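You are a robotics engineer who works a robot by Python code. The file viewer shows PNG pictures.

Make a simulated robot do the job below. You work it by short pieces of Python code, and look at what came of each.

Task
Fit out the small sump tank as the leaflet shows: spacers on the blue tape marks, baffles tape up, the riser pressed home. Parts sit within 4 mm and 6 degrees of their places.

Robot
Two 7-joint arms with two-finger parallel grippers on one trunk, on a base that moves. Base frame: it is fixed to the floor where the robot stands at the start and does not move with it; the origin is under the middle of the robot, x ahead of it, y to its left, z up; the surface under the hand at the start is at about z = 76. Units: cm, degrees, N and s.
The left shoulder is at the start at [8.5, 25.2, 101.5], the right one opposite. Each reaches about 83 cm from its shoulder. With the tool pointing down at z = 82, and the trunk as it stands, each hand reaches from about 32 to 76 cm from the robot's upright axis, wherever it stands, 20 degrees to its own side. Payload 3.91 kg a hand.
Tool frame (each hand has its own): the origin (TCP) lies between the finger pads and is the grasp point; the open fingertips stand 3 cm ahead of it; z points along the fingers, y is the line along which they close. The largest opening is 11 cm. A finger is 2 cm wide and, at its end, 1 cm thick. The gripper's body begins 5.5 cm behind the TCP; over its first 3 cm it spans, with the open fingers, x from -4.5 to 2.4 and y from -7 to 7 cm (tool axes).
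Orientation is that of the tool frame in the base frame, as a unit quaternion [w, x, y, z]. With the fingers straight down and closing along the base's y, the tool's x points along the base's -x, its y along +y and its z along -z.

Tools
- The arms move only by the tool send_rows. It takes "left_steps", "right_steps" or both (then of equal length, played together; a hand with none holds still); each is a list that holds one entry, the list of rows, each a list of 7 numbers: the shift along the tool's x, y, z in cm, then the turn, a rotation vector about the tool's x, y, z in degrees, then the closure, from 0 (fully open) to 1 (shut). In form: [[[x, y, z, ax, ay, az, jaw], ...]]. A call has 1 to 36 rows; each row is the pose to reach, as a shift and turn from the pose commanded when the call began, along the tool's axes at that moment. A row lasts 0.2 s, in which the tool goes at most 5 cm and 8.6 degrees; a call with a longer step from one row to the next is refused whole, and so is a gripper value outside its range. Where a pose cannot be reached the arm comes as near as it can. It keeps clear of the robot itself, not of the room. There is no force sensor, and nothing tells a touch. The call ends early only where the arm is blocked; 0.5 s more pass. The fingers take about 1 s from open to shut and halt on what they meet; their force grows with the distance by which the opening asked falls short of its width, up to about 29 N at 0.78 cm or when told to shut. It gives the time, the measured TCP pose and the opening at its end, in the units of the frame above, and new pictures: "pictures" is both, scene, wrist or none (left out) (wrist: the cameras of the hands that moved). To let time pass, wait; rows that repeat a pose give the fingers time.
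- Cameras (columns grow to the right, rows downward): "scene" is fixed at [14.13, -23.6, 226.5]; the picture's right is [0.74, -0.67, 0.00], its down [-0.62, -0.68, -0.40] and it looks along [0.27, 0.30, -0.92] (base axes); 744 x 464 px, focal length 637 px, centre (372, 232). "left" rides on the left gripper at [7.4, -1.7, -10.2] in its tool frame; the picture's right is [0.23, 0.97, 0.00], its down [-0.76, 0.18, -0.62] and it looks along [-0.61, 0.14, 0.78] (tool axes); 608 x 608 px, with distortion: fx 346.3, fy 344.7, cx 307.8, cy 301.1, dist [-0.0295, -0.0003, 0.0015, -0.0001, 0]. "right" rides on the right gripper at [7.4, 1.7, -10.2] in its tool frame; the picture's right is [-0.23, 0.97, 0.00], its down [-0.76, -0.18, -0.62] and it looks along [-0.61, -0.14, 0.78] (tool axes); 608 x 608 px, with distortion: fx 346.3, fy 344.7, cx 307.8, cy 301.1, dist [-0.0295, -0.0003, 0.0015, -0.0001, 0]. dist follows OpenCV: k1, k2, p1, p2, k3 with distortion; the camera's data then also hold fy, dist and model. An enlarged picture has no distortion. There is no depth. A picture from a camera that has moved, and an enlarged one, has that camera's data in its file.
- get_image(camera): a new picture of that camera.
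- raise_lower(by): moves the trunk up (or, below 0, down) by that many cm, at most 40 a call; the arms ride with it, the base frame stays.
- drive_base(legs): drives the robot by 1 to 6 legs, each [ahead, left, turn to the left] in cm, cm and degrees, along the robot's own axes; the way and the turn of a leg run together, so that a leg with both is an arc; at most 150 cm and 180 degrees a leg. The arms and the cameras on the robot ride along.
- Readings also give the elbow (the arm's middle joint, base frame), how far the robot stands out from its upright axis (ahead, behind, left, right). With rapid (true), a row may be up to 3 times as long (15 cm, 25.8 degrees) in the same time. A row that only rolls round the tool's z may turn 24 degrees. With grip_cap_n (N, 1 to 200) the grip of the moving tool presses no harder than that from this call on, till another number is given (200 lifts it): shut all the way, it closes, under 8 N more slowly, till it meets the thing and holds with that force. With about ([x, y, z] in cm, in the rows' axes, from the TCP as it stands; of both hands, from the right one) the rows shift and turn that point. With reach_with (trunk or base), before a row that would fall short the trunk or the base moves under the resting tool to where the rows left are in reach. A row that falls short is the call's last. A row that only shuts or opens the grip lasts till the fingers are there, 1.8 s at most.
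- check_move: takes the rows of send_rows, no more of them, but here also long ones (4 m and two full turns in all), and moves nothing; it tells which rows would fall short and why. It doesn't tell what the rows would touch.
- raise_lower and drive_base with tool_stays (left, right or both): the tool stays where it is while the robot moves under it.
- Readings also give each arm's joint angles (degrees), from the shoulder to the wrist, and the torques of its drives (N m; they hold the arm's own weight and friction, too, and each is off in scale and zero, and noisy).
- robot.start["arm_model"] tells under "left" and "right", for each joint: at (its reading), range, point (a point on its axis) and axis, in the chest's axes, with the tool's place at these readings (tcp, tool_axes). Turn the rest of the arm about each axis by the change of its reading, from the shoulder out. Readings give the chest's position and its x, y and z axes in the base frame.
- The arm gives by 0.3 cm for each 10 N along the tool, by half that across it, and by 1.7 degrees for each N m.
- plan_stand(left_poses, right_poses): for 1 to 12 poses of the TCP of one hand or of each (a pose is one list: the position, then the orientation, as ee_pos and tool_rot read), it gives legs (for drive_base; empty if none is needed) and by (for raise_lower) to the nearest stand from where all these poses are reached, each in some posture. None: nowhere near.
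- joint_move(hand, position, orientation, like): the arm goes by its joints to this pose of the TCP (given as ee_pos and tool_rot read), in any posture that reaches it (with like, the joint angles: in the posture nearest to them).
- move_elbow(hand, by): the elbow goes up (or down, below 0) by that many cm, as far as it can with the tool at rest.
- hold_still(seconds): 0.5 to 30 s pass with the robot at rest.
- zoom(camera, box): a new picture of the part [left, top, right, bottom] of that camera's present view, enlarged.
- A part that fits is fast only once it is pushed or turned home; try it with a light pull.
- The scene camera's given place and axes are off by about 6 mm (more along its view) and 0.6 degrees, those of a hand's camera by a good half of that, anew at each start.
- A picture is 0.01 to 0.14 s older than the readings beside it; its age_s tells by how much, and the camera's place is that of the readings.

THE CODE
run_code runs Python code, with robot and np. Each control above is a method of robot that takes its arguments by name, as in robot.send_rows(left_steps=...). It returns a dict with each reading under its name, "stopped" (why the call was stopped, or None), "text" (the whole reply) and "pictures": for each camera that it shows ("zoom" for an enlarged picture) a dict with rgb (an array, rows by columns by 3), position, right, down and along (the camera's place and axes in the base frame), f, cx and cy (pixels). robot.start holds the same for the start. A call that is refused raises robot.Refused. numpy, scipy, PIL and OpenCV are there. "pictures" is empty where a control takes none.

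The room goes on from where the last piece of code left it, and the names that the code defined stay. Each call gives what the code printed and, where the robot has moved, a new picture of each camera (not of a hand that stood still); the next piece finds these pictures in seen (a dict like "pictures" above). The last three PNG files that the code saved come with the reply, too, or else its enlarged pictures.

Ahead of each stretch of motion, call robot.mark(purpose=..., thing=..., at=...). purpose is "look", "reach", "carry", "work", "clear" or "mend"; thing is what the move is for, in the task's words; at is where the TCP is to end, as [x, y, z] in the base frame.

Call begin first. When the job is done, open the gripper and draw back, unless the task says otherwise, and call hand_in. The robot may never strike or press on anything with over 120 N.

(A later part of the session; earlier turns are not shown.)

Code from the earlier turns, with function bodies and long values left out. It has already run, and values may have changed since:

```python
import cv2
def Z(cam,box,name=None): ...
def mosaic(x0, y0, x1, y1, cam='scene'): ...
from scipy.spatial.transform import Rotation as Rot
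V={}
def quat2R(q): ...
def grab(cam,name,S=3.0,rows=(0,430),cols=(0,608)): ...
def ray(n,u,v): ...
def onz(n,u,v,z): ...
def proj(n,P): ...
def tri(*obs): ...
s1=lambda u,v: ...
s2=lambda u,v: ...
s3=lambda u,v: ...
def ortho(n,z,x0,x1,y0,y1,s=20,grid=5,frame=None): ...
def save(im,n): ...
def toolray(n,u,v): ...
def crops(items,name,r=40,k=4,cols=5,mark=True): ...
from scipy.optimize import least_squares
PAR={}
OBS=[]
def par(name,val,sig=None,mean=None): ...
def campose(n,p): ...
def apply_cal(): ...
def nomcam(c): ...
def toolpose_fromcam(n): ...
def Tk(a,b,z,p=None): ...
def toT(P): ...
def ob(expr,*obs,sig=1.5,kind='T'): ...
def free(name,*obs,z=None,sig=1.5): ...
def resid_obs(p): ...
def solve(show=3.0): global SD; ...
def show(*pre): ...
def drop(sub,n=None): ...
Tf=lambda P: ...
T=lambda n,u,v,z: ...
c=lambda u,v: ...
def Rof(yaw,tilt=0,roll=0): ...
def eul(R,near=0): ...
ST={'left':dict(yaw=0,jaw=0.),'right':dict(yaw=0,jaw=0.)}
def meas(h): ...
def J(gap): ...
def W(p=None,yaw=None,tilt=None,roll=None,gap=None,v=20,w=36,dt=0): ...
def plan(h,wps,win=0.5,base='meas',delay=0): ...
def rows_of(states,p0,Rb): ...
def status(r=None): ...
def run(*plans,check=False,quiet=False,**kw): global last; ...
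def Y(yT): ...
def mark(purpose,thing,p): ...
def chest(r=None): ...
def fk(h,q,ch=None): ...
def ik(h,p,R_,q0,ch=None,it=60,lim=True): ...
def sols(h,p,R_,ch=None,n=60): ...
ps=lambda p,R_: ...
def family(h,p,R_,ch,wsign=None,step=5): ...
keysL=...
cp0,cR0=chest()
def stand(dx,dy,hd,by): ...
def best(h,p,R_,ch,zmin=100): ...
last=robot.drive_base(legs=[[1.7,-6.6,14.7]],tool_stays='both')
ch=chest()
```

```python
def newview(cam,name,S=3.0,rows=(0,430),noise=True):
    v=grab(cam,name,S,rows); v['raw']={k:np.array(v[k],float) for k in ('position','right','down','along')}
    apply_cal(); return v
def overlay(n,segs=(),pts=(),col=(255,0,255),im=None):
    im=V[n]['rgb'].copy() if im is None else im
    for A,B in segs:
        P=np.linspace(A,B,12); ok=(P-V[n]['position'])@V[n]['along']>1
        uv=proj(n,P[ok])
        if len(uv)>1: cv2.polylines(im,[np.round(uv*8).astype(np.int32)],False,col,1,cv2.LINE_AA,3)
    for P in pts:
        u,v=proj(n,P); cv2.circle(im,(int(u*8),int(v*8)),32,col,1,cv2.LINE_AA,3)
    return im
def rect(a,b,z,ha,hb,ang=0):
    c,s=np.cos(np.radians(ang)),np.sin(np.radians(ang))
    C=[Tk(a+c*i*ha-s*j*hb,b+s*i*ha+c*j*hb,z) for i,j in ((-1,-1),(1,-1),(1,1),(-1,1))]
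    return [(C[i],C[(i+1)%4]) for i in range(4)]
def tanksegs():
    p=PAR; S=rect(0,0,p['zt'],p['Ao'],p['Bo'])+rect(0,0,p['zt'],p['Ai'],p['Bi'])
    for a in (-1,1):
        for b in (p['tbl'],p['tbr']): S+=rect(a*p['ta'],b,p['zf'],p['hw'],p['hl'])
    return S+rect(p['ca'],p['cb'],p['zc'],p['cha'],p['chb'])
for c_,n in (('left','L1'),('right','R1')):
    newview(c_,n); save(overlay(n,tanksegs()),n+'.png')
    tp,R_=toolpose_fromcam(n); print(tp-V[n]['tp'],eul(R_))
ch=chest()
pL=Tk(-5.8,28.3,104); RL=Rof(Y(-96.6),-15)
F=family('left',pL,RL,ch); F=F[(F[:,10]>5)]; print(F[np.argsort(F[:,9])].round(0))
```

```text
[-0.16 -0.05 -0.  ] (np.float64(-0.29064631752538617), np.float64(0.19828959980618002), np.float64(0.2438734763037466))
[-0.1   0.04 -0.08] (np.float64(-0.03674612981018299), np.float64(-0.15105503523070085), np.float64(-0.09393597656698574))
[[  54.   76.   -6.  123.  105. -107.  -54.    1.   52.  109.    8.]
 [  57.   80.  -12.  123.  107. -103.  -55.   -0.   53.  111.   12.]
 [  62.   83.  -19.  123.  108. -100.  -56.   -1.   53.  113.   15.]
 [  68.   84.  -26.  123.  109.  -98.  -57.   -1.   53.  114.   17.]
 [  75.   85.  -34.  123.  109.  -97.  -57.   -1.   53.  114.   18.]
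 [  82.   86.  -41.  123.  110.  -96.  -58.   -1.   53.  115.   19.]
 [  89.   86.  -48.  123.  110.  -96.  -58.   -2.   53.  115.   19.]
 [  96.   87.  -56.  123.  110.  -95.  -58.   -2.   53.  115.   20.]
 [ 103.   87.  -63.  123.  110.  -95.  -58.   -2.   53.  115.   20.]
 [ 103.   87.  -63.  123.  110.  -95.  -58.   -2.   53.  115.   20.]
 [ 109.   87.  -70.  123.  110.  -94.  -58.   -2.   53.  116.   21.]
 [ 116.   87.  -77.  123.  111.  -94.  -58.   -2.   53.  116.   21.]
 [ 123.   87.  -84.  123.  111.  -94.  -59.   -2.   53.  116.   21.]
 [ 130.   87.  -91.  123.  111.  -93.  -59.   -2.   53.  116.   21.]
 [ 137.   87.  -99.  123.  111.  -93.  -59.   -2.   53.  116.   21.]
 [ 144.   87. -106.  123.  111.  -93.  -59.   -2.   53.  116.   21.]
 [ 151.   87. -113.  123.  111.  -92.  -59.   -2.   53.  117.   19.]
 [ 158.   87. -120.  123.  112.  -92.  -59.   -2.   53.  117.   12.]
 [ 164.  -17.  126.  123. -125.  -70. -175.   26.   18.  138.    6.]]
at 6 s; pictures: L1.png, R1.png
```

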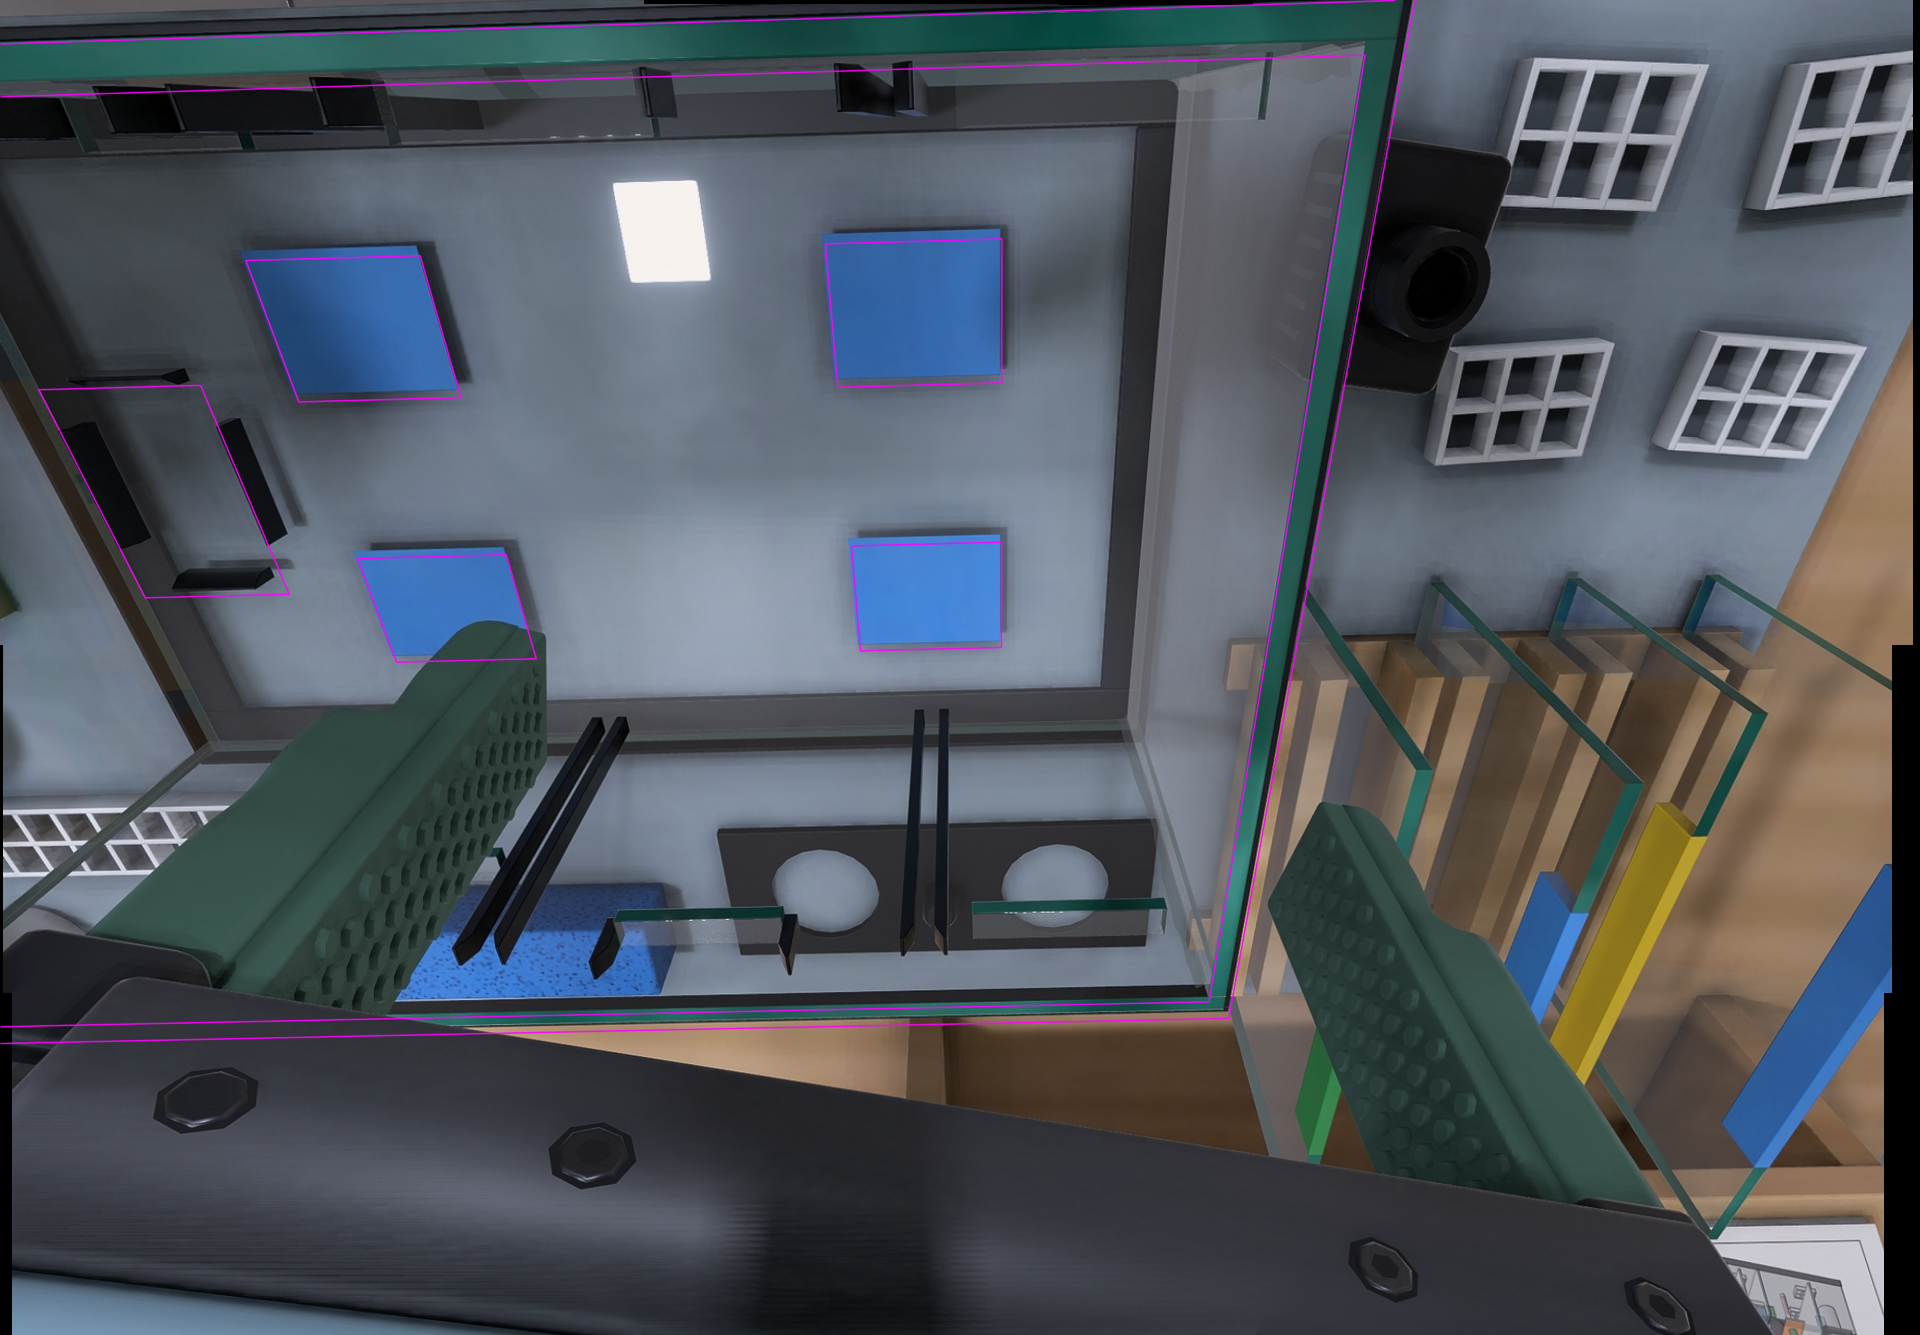

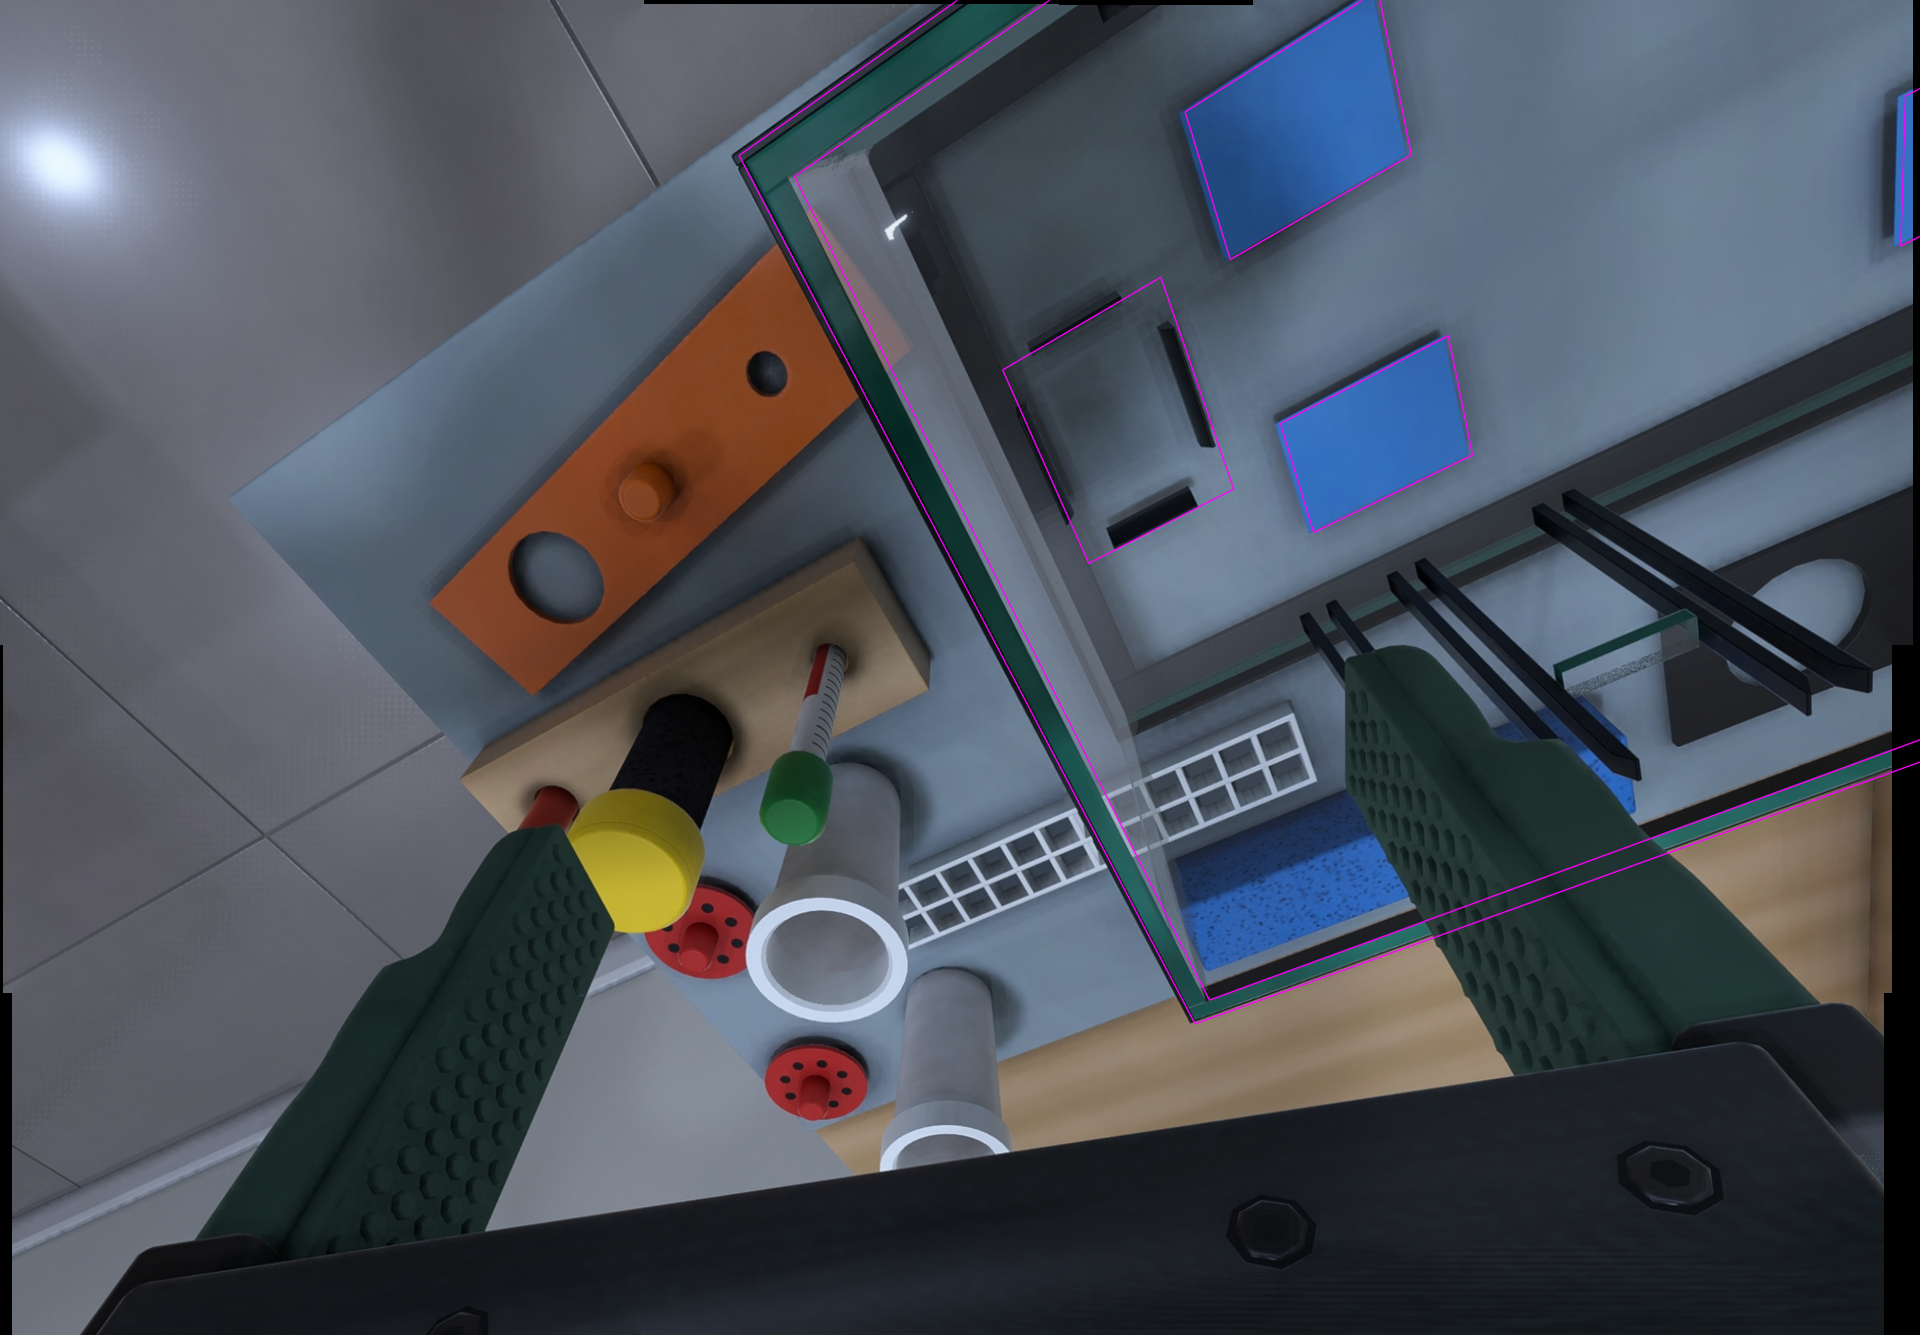

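```python
def transfer(a,b,P,uv=None,r=14,sr=14,normal=(0,0,1)):
    """find in view b the point seen at uv in view a (3D place P, on a plane)"""
    P=np.array(P,float); nrm=np.array(normal,float)
    uv=proj(a,P) if uv is None else np.array(uv,float)
    def hit(n,u,v):
        o,d=ray(n,u,v); return o+d*((P-o)@nrm)/(d@nrm)
    P0=hit(a,*uv); c=proj(b,P0)
    src=np.float32([proj(a,hit(b,c[0]+i*r,c[1]+j*r)) for i,j in ((-1,-1),(1,-1),(1,1),(-1,1))])
    Hh=cv2.getPerspectiveTransform(np.float32([[0,0],[2*r,0],[2*r,2*r],[0,2*r]]),src)
    ga=cv2.warpPerspective(V[a]['rgb'],Hh,(2*r+1,2*r+1),flags=cv2.INTER_LINEAR|cv2.WARP_INVERSE_MAP).astype(np.float32)
    gb=cv2.getRectSubPix(V[b]['rgb'],(2*(r+sr)+1,)*2,(float(c[0]),float(c[1]))).astype(np.float32)
    m=cv2.matchTemplate(gb,ga,cv2.TM_CCOEFF_NORMED); j,i=np.unravel_index(m.argmax(),m.shape)
    if not(0<i<2*sr and 0<j<2*sr): return c,0
    dx=0.5*(m[j,i-1]-m[j,i+1])/(m[j,i-1]-2*m[j,i]+m[j,i+1]); dy=0.5*(m[j-1,i]-m[j+1,i])/(m[j-1,i]-2*m[j,i]+m[j+1,i])
    return c+[i+dx-sr,j+dy-sr],float(m[j,i])
def ptof(e): return Tk(*eval(e,{'np':np},PAR))
def pnp(n,Ps,uvs):
    w=V[n]; R0_=np.stack([w['right'],w['down'],w['along']],1)
    def f(x):
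        d=(np.array(Ps)-w['position']-x[:3])@(Rot.from_rotvec(np.radians(x[3:])).as_matrix()@R0_)
        return (np.c_[w['cx']+w['f']*d[:,0]/d[:,2],w['cy']+w['f']*d[:,1]/d[:,2]]-uvs).ravel()
    s=least_squares(f,np.zeros(6),loss='soft_l1'); return s.x,np.sqrt((s.fun**2).mean())
for a,b in (('L0','L1'),('R0','R1')):
    Ps=[];U=[]
    for o in OBS:
        if o['n']==a and o['kind']=='T':
            P=ptof(o['e']); c,sc=transfer(a,b,P,o['uv'])
            if sc>0.9: Ps.append(P);U.append(c+proj(a,P)-o['uv'])
    x,rms=pnp(b,Ps,np.array(U)); print(b,len(Ps),x,rms)
    # true change of the tool between a and b
    def tool(n,x=np.zeros(6)):
        w=V[n]; Rc=Rot.from_rotvec(np.radians(x[3:])).as_matrix()@np.stack([w['right'],w['down'],w['along']],1); t,Rt=nomcam(w['cam']); R_=Rc@Rt.T; return w['position']+x[:3]-R_@t,np.array(eul(R_))
    ta,tb,tc=tool(a),tool(b,x),tool(b)
    print(' seen',tb[0]-ta[0],tb[1]-ta[1]); print(' cam ',tc[0]-ta[0],tc[1]-ta[1]); print(' tcp ',V[b]['tp']-V[a]['tp'],np.array(eul(quat2R(V[b]['tq'])))-eul(quat2R(V[a]['tq'])))
    h=V[a]['cam']; f0=fk(h,robot.start[h+'_joint angles'],chest(robot.start)); f1=fk(h,last[h+'_joint angles']); print(' fk  ',f1[0]-f0[0],np.array(eul(f1[1]))-eul(f0[1]))
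```

```text
L1 41 [ 0.08 -0.04  0.09  0.21 -0.19  0.03] 0.2860449665448393
 seen [ 0.2  -0.15 -0.04] [-0.3   0.07  0.1 ]
 cam  [ 0.08 -0.15 -0.15] [-0.33  0.26  0.3 ]
 tcp  [ 0.34 -0.05 -0.02] [-0.23  0.    0.  ]
 fk   [ 0.03 -0.14  0.04] [-0.23  0.29  0.07]
R1 31 [ 0.02  0.06  0.02  0.11  0.02 -0.06] 0.46194143485453804
 seen [-0.03 -0.14 -0.02] [-0.06 -0.19 -0.08]
 cam  [-0.04 -0.22 -0.04] [ 0.   -0.22  0.03]
 tcp  [ 0.02 -0.22  0.04] [-0.11 -0.23 -0.  ]
 fk   [-0.17 -0.13  0.16] [-0.14 -0.22 -0.19]
at 6 s; pictures: none, as the robot has not moved
```

```python
q0=np.array(last['left_joint angles'])
for tgt in ([89,86,-48,123,110,-96,-58],[68,84,-26,123,109,-98,-57]):
    q1=ik('left',pL,RL,tgt)
    print(q1)
    for s in np.linspace(0,1,7):
        tp,tR,pts,_=fk('left',q0+(q1-q0)*s); print('  ',toT(tp),np.array(eul(tR)).round(0),toT(pts[3]))
```

```text
[ 88.67  86.49 -48.26 122.76 109.84 -95.59 -57.79]
   [ -2.2   12.24 108.21] [-0.  0.  0.] [-19.44  36.5  135.32]
   [ -2.25  21.3  110.87] [-4. -3. -3.] [-26.44  40.5  135.2 ]
   [ -4.18  28.12 111.57] [-11.  -4.  -2.] [-32.24  43.86 132.4 ]
   [ -6.23  31.99 110.21] [-22.  -7.   0.] [-35.84  46.43 127.74]
   [ -7.23  32.87 107.74] [-38. -10.   3.] [-36.69  48.09 122.42]
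   [ -6.93  31.32 105.38] [-58. -14.   3.] [-34.84  48.81 117.75]
   [ -5.8  28.3 104. ] [-82. -15.   0.] [-30.93  48.58 114.89]
[ 68.06  84.3  -26.01 122.77 108.61 -98.32 -56.84]
   [ -2.2   12.24 108.21] [-0.  0.  0.] [-19.44  36.5  135.32]
   [ -2.16  20.17 110.46] [-6. -2. -2.] [-25.35  40.53 134.62]
   [ -3.63  26.33 111.1 ] [-15.  -4.  -2.] [-30.32  43.89 131.84]
   [ -5.37  30.19 110.08] [-26.  -5.   0.] [-33.61  46.45 127.51]
   [ -6.48  31.61 108.  ] [-41.  -9.   2.] [-34.76  48.09 122.41]
   [ -6.57  30.81 105.71] [-59. -12.   3.] [-33.66  48.78 117.43]
   [ -5.8  28.3 104. ] [-82. -15.  -0.] [-30.54  48.48 113.46]
at 6 s; pictures: none, as the robot has not moved
```

```python
mark('reach','pump',Tk(-5.8,26.4,82.5))
pp=ps(pL,RL)
last=robot.joint_move(hand='left',position=pp[:3],orientation=pp[3:],like=[95,86.5,-54,123,110,-95,-58])
ST['left'].update(p=pL,R=RL,yaw=Y(-96.6)); ST['right']['p'],ST['right']['R']=meas('right')
status()
newview('left','L2'); save(overlay('L2',tanksegs()+rect(-5.8,25.6,82.2,3.03,2.28,-6.6)),'L2.png')
newview('right','R2'); save(V['R2']['rgb'],'R2.png')
```

```text
left base [ 27.86  39.43 104.03] T [ -5.8   28.19 104.03] yawT/tilt/roll [-96.36 -14.89   0.16] err [ 0.03 -0.11  0.03] gap 10.98 
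    q [83.0, 86.3, -43.4, 122.9, 109.2, -95.6, -57.6] elbow [-1.52, 52.94, 114.91] tq [6.88, 7.95, 8.78, -0.48, 0.29, 0.18, 0.02]
right base [ 42.63  -6.96 107.69] T [ -3.1  -20.42 107.69] yawT/tilt/roll [-14.71  -0.11   0.11] err [0. 0. 0.] gap 10.99 
    q [122.0, 32.3, -76.5, 119.4, -76.4, 101.9, -76.2] elbow [46.89, -36.69, 119.64] tq [15.09, 0.28, 6.38, -1.53, 0.02, 0.03, -0.07]
t 10.2 stopped None chest [6.46, -5.18, 116.23] base [2.74, -6.31, 14.1]
at 10 s; pictures: scene, left, L2.png, R2.png
```

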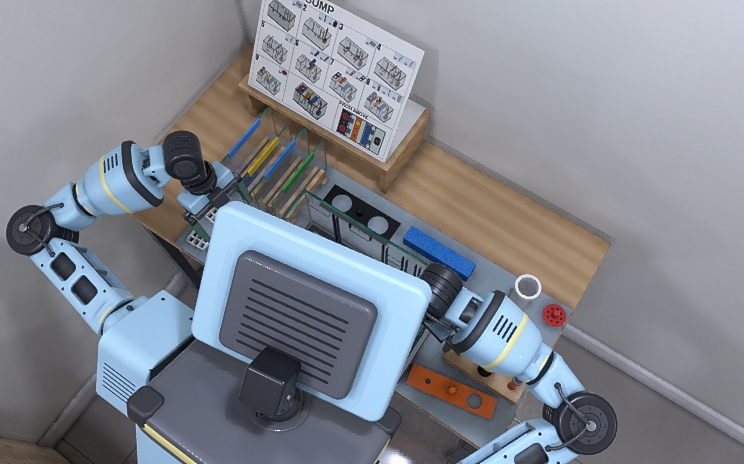

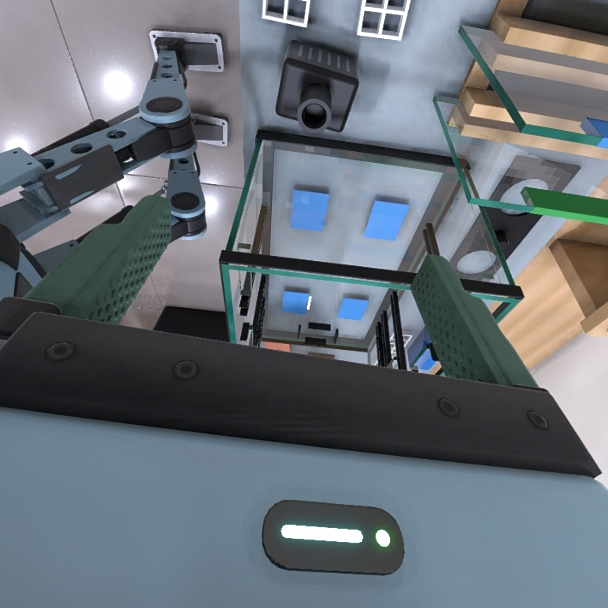

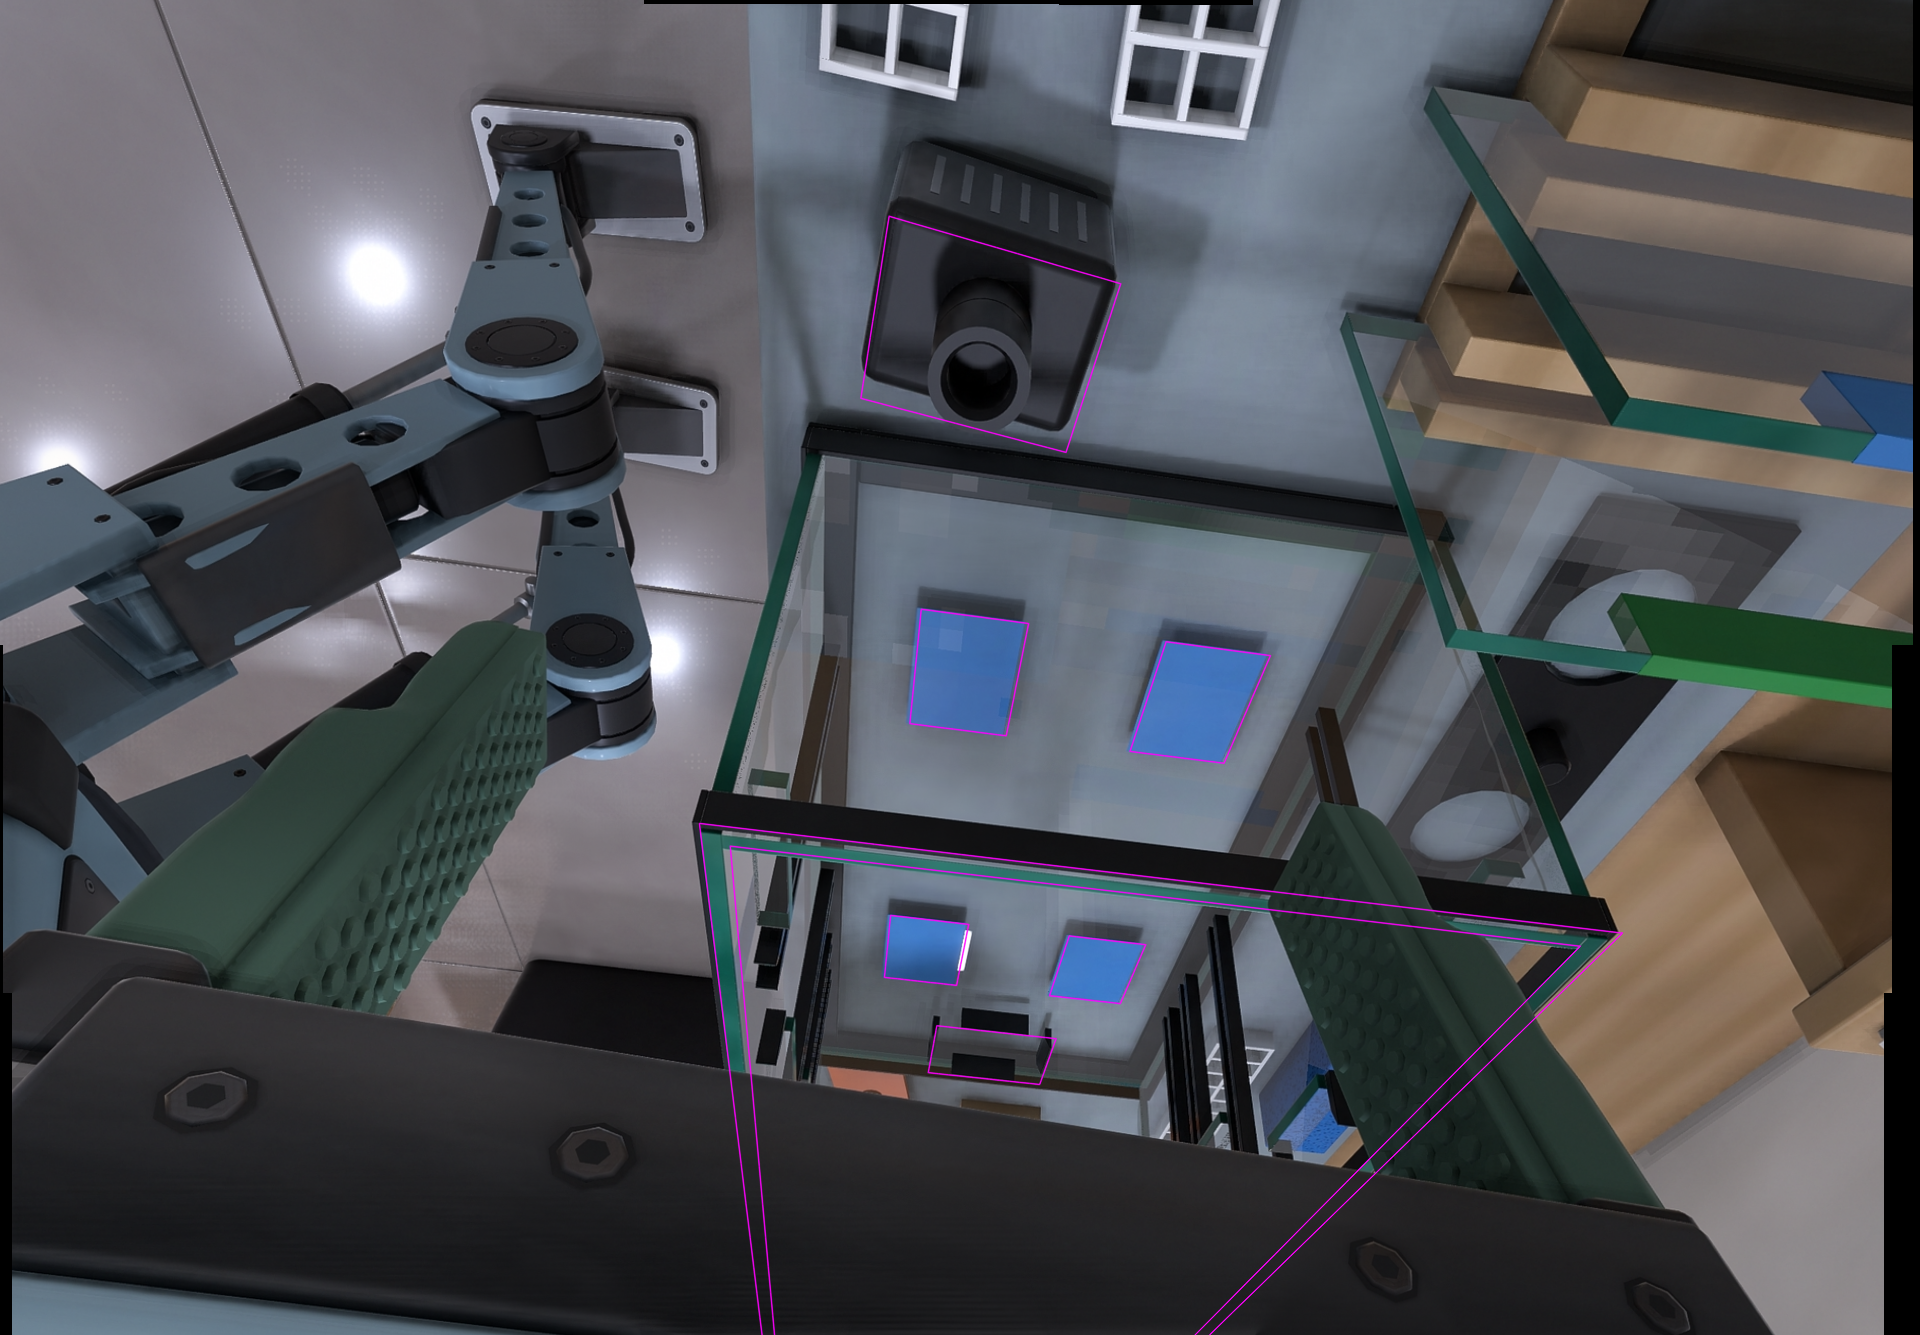

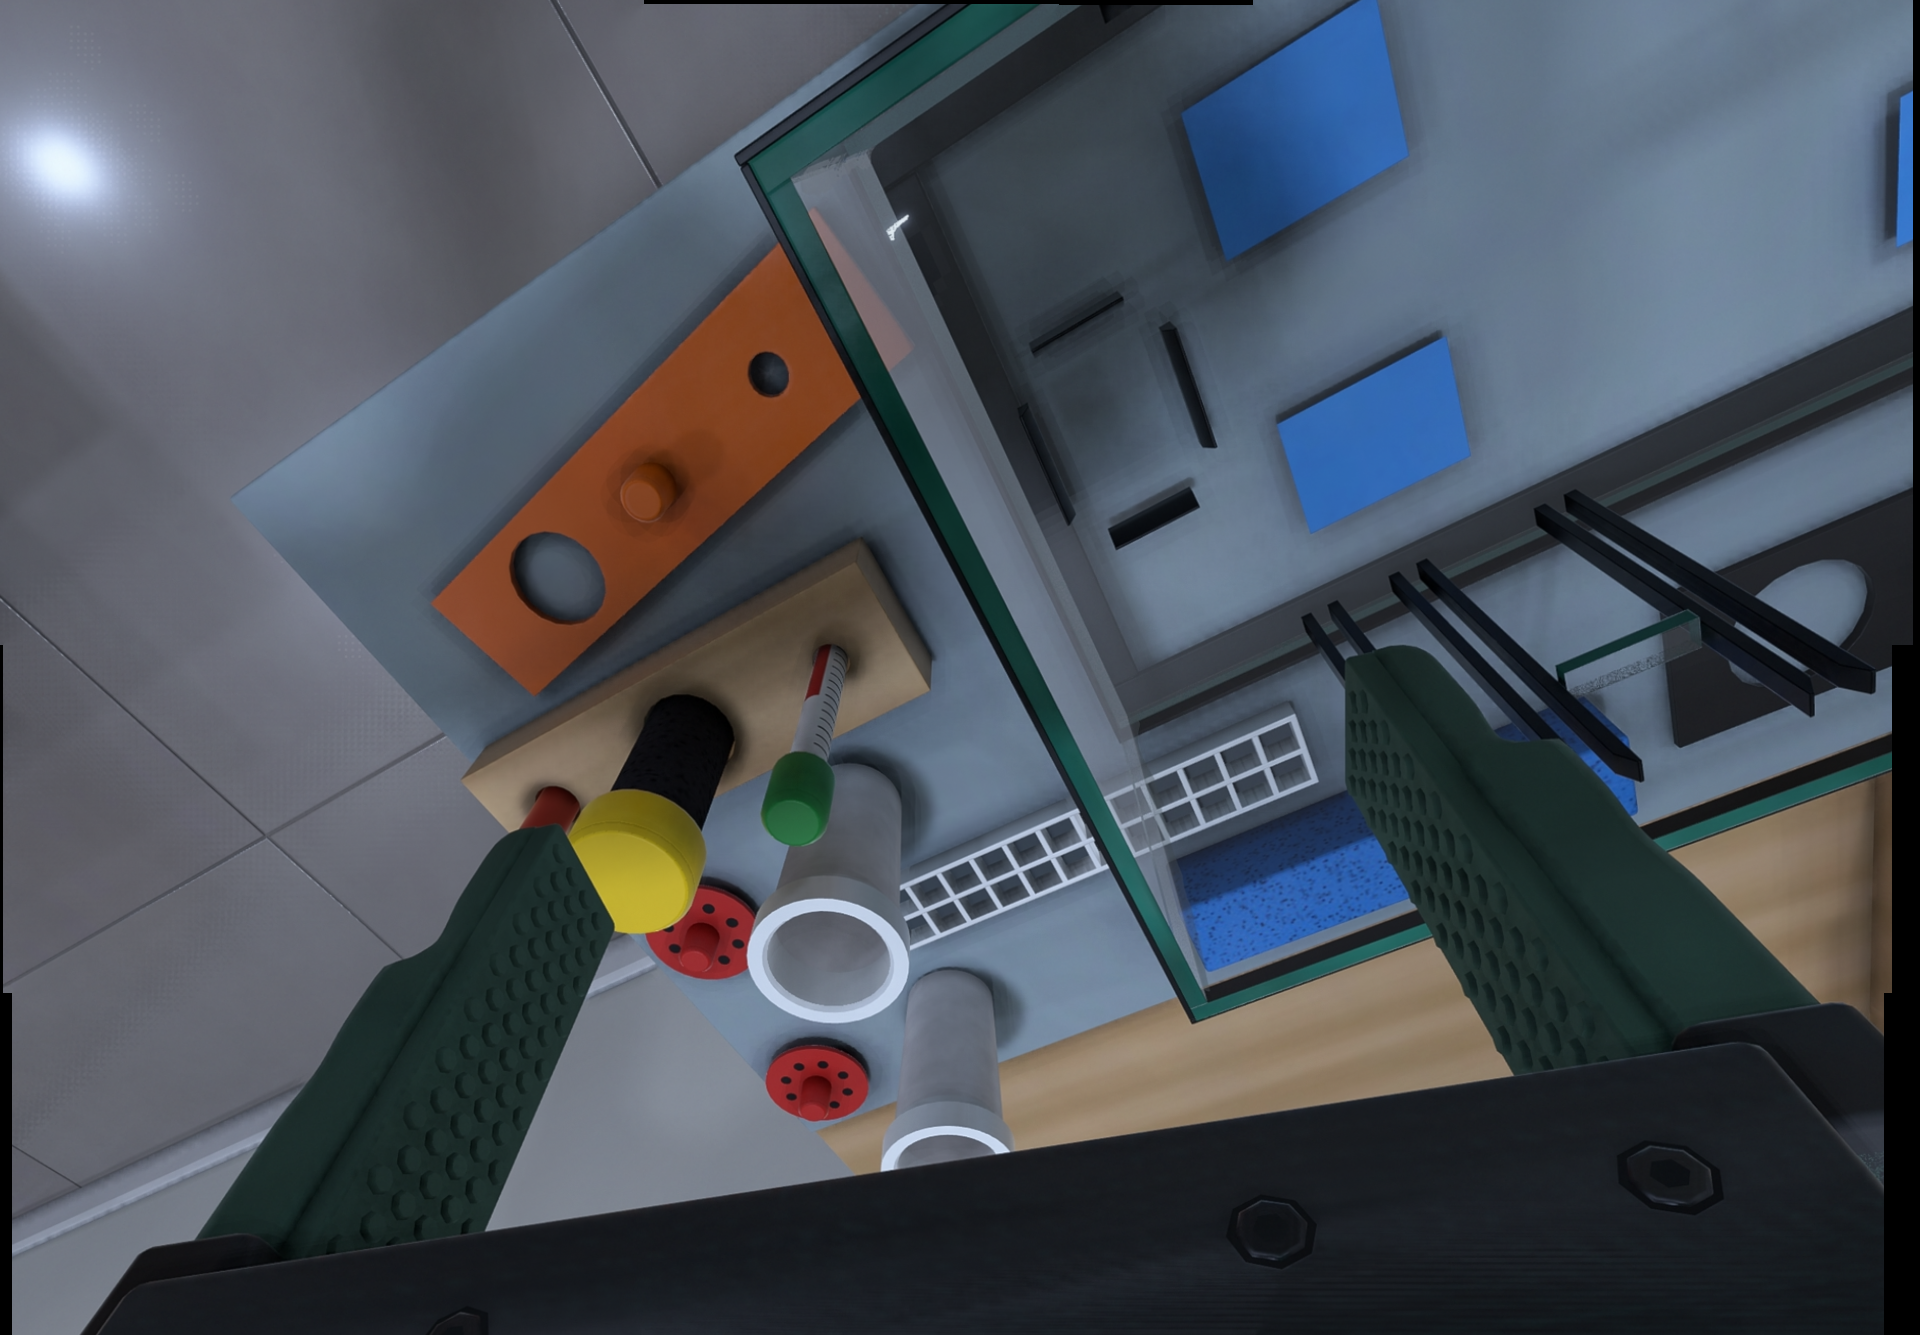

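```python
# mean camera-in-tool from the views so far
ts=[];rs=[]
for n,w in V.items():
    if w['cam']=='scene': continue
    r=w['raw'];Rc=np.stack([r['right'],r['down'],r['along']],1);Rt=quat2R(w['tq']);t,Rn=nomcam(w['cam'])
    print(n,Rt.T@(r['position']-w['tp']),Rot.from_matrix(Rt.T@Rc@Rn.T).as_rotvec(degrees=True))
def fuse(n):
    w=V[n]
    if 'stated' not in w: w['stated']=dict(w['raw'])
    r=w['stated'];Rc=np.stack([r['right'],r['down'],r['along']],1);t,Rn=nomcam(w['cam']);Rt=quat2R(w['tq'])
    Rm=Rot.from_matrix([Rc,Rt@Rn]).mean(weights=[0.4,0.6]).as_matrix()
    w['raw']=dict(position=(r['position']+w['tp']+Rt@t)/2,right=Rm[:,0],down=Rm[:,1],along=Rm[:,2]); w.pop('tfc',None)
def viewpar(n):
    for i in range(3): par(f'{n}_t{i}',0,0.06); par(f'{n}_r{i}',0,0.08)
for n in V:
    if V[n]['cam']!='scene': fuse(n)
def newview(cam,name,S=3.0,rows=(0,430)):
    v=grab(cam,name,S,rows); v['raw']={k:np.array(v[k],float) for k in ('position','right','down','along')}
    v['cmd']=(ST[cam]['p'].copy(),ST[cam]['R'].copy())
    fuse(name); apply_cal(); return v
def sceneview(name,box):
    im=mosaic(*box); V[name]=dict(V['S0'],rgb=im,cx=(372-box[0])*6,cy=(232-box[1])*6); return im
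def edgequad(n,C,chan=lambda im: im[...,2]-im[...,0],sr=7,sign=1):
    """subpixel corners of a convex polygon (inside is high in chan)"""
    g=cv2.GaussianBlur(chan(V[n]['rgb'].astype(np.float32)),(0,0),1.0); C=np.array(C,float); L=[]; cen=C.mean(0)
    for i in range(len(C)):
        A,B=C[i],C[(i+1)%len(C)]; d=(B-A)/np.linalg.norm(B-A); nr=np.array([-d[1],d[0]]); nr*=np.sign(nr@(cen-A))
        s=np.linspace(.12,.88,25); k=np.arange(-sr,sr+.01,.25)
        P=(A+(B-A)*s[:,None])[:,None]+k[None,:,None]*nr
        pr=cv2.remap(g,P[...,0].astype(np.float32),P[...,1].astype(np.float32),cv2.INTER_CUBIC); gr=np.gradient(pr,axis=1)*sign
        off=k[gr.argmax(1)]; st=gr.max(1); ok=st>0.4*np.percentile(st,75)
        f=least_squares(lambda x:(x[0]+x[1]*s-off)[ok],[np.median(off),0],loss='cauchy',f_scale=0.5).x
        L.append(np.cross([*(A+f[0]*nr),1],[*(B+(f[0]+f[1])*nr),1]))
    out=[np.cross(L[i-1],L[i]) for i in range(len(C))]
    return np.array([o[:2]/o[2] for o in out])
def tapeobs(n,which,sig=0.8):
    for sa,b in which:
        ex=[f'({sa}*ta+{i}*hw,{b}+{j}*hl,zf)' for i,j in ((-1,-1),(1,-1),(1,1),(-1,1))]
        C=np.array([proj(n,ptof(e)) for e in ex]); C2=edgequad(n,C)
        for e,c in zip(ex,C2): ob(e,(n,*c),sig=sig)
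OBS[:]=[o for o in OBS if not ('hw' in o['e'])]
apply_cal()
tapeobs('L0',[(-1,'tbl'),(1,'tbl'),(-1,'tbr')]);tapeobs('R0',[(1,'tbr'),(-1,'tbr')]);tapeobs('L2',[(-1,'tbl'),(1,'tbl'),(1,'tbr')])
ob('(ta-hw,tbl-hl,zf)',('R0',1894,100));ob('(ta+hw,tbl-hl,zf)',('R0',1890,250))
ob('(-Ao,Bo,zt)',('L2',693,823));ob('(Ao,Bo,zt)',('L2',1619,935))
ob('(-Ao,Bo,zm)',('L2',808,422),sig=2)
ob('(pump_a,pump_b,pump_z)',('L2',979,380))
ob('(bp1_a,bp1_b,zpl)',('L2',1800,527),sig=2.5)
ob('(spA1_a,spA1_b,zsp)',('L2',819,67));free('spA4',('L2',955,100),z='zsp');free('spC1',('L2',1112,124),('L0',1445,352),z='zsp');free('spC4',('L2',1245,139),('L0',1424,471),z='zsp')
for n in ('L0','R0','L2'): viewpar(n)
solve();show('left','right','scene','t','z','A','B','h','pump','c','L2','f')
save(sceneview('S1',(150,100,340,240)),'S1.png')
crops([('L2',990,290)],'c1.png',r=170,k=3,cols=1,mark=False)
```

```text
L0 [  7.28  -1.66 -10.36] [-0.06 -0.06  0.08]
R0 [  7.4    1.71 -10.25] [-0.13  0.07 -0.07]
L1 [  7.5   -1.68 -10.27] [0.24 0.2  0.18]
R1 [  7.47   1.7  -10.17] [-0.09  0.08 -0.19]
L2 [  7.53  -1.76 -10.25] [-0.02  0.03  0.07]
R2 [  7.49   1.68 -10.16] [-0.18 -0.   -0.19]
rms 1.05 134
   (bp4_a,bp4_b,zpl) L0 [711. 829.] [-1.45  3.02]
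   (spA1_a,spA1_b,zsp) L0 [1512.   67.] [ 6.13 -0.65]
   (spD4_a,spD4_b,zsp) L0 [1660.  457.] [-2.66 -1.59]
   (spD4_a,spD4_b,zsp) S0 [419. 829.] [-1.66 -3.59]
   (mat2_a,mat2_b,zm) R0 [ 818. 1133.] [-6.73  0.35]
   (spC1_a,spC1_b,zsp) L2 [1112.  124.] [-3.16 -0.96]
   (spC1_a,spC1_b,zsp) L0 [1445.  352.] [-0.78  4.22]
   (spC4_a,spC4_b,zsp) L0 [1424.  471.] [-2.68 -1.46]
left_t0=0.12±0.03; left_r0=0.19±0.08; left_t1=0.11±0.06; left_r1=0.47±0.09; left_t2=0.04±0.07; left_r2=0.13±0.07; right_t0=0.23±0.03; right_r0=0.13±0.10; right_t1=-0.28±0.06; right_r1=-0.08±0.10; right_t2=0.26±0.07; right_r2=-0.09±0.10; scene_t0=0.40±0.28; scene_r0=-0.39±0.12; scene_t1=0.86±0.31; scene_r1=-0.41±0.11; scene_t2=0.04±0.28; scene_r2=-0.10±0.09; tx=40.49±0.05; ty=13.53±0.05; th=14.52±0.08; fw=0.96±0.02; fz=2.92±0.08; zf=77.86±0.12; zt=95.73±0.10; zm=76.82±0.16; ta=4.79±0.01; tbl=11.15±0.03; tbr=-7.81±0.03; hw=2.10±0.01; hl=2.89±0.01; Ao=11.14±0.03; Bo=20.10±0.04; Ai=10.47±0.03; Bi=19.44±0.04; zpl=77.18±0.14; zsp=77.82±0.13; zrt=93.67±0.10; pump_a=-5.75±0.04; pump_b=25.89±0.06; pump_z=84.97±0.14; ca=0.01±0.02; cb=-15.67±0.04; cha=3.53±0.02; chb=2.75±0.02; cla=1.98±0.02; clb=1.58±0.02; zc=79.25±0.12; L2_t0=0.02±0.05; L2_r0=0.03±0.07; L2_t1=0.01±0.05; L2_r1=-0.02±0.06; L2_t2=-0.05±0.05; L2_r2=0.04±0.06
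6.00015688735488 150.0058046803504 99.98678520067983
at 10 s; pictures: S1.png, c1.png
```

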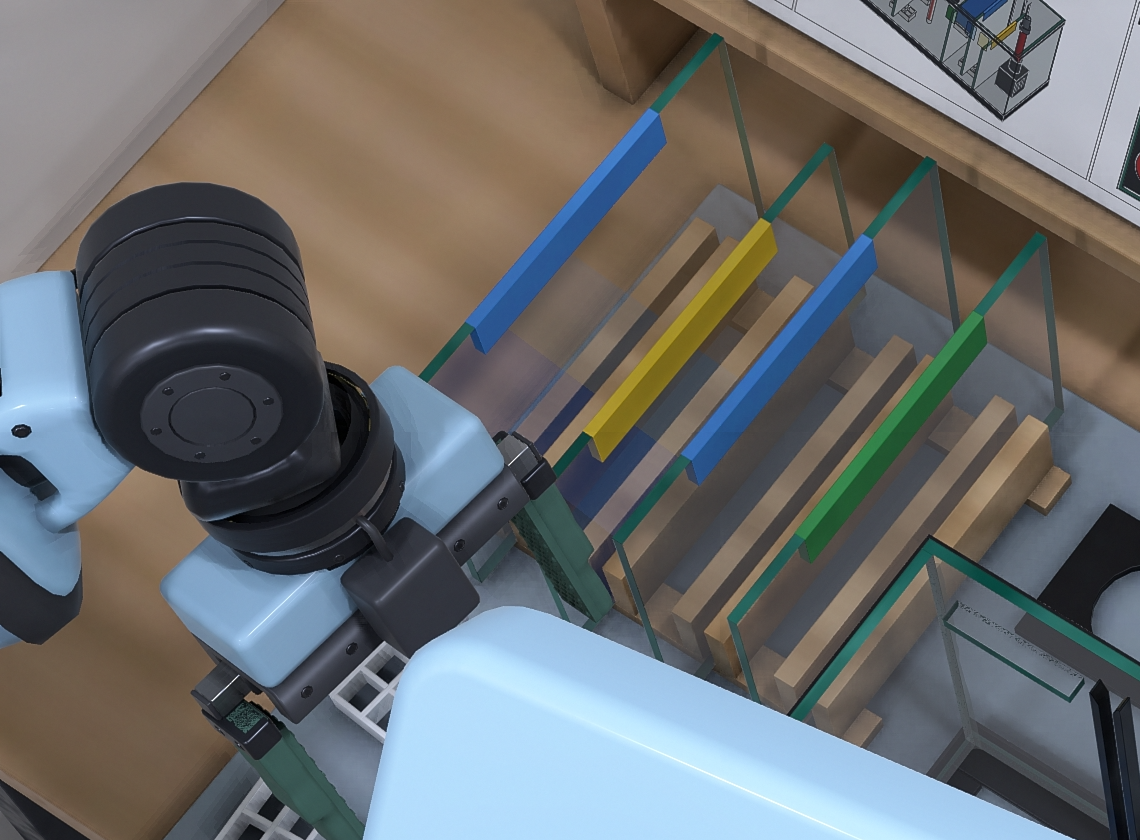

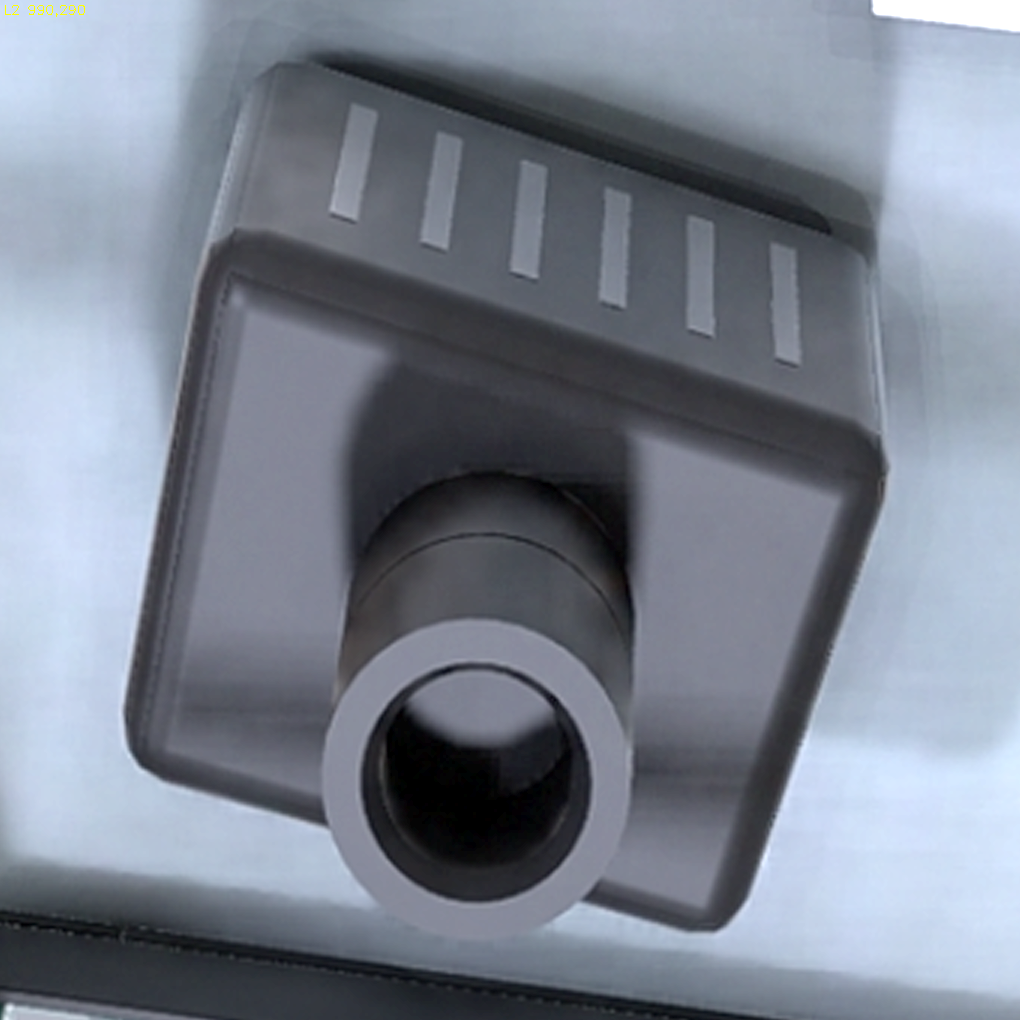

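```python
c=lambda u,v:(820+u/3,120+v/3)
Q=np.array([T('L2',*c(*q),81.9) for q in [(213,228),(893,445),(735,945),(118,770)]]); print(Q,Q.mean(0))
d=Q[1]-Q[0]+Q[2]-Q[3]; print('yaw',np.degrees(np.arctan2(d[1],d[0])),np.linalg.norm(d)/2); d=Q[0]-Q[3]+Q[1]-Q[2]; print('yaw',np.degrees(np.arctan2(d[1],d[0]))-90,np.linalg.norm(d)/2)
def rebase(h,k=0.35):
    p,R_=meas(h); s=ST[h]
    s['p']=s['p']+k*(p-s['p']); s['R']=Rot.from_rotvec(k*Rot.from_matrix(R_@s['R'].T).as_rotvec()).as_matrix()@s['R']
_plan=plan
def plan(h,wps,win=0.5,k=0.35,delay=0):
    if k: rebase(h,k)
    return _plan(h,wps,win,'cmd',delay)
save(sceneview('S2',(450,330,570,420)),'S2.png')
pl=plan('left',[W(Tk(-5.75,26.7,90),Y(-96.6),-15,0,gap=8.5),W(Tk(-5.75,26.7,82.2),v=12)])
pr=plan('right',[W(Tk(2.3,-40,104),Y(0),0,0,gap=4.5),W(Tk(2.3,-42.3,98))])
run(pl,pr,check=True)
```

```text
[[-8.41 28.54 81.9 ]
 [-2.52 27.73 81.9 ]
 [-3.01 23.32 81.9 ]
 [-9.02 24.12 81.9 ]] [-5.74 25.93 81.9 ]
yaw -7.650941492883192 6.0053085030645486
yaw -7.157216440580484 4.4496697200920226
6.00015688735488 449.9979605177147 329.9807713426592
9 rows; every row is in reach
at 10 s; pictures: scene, S2.png
```

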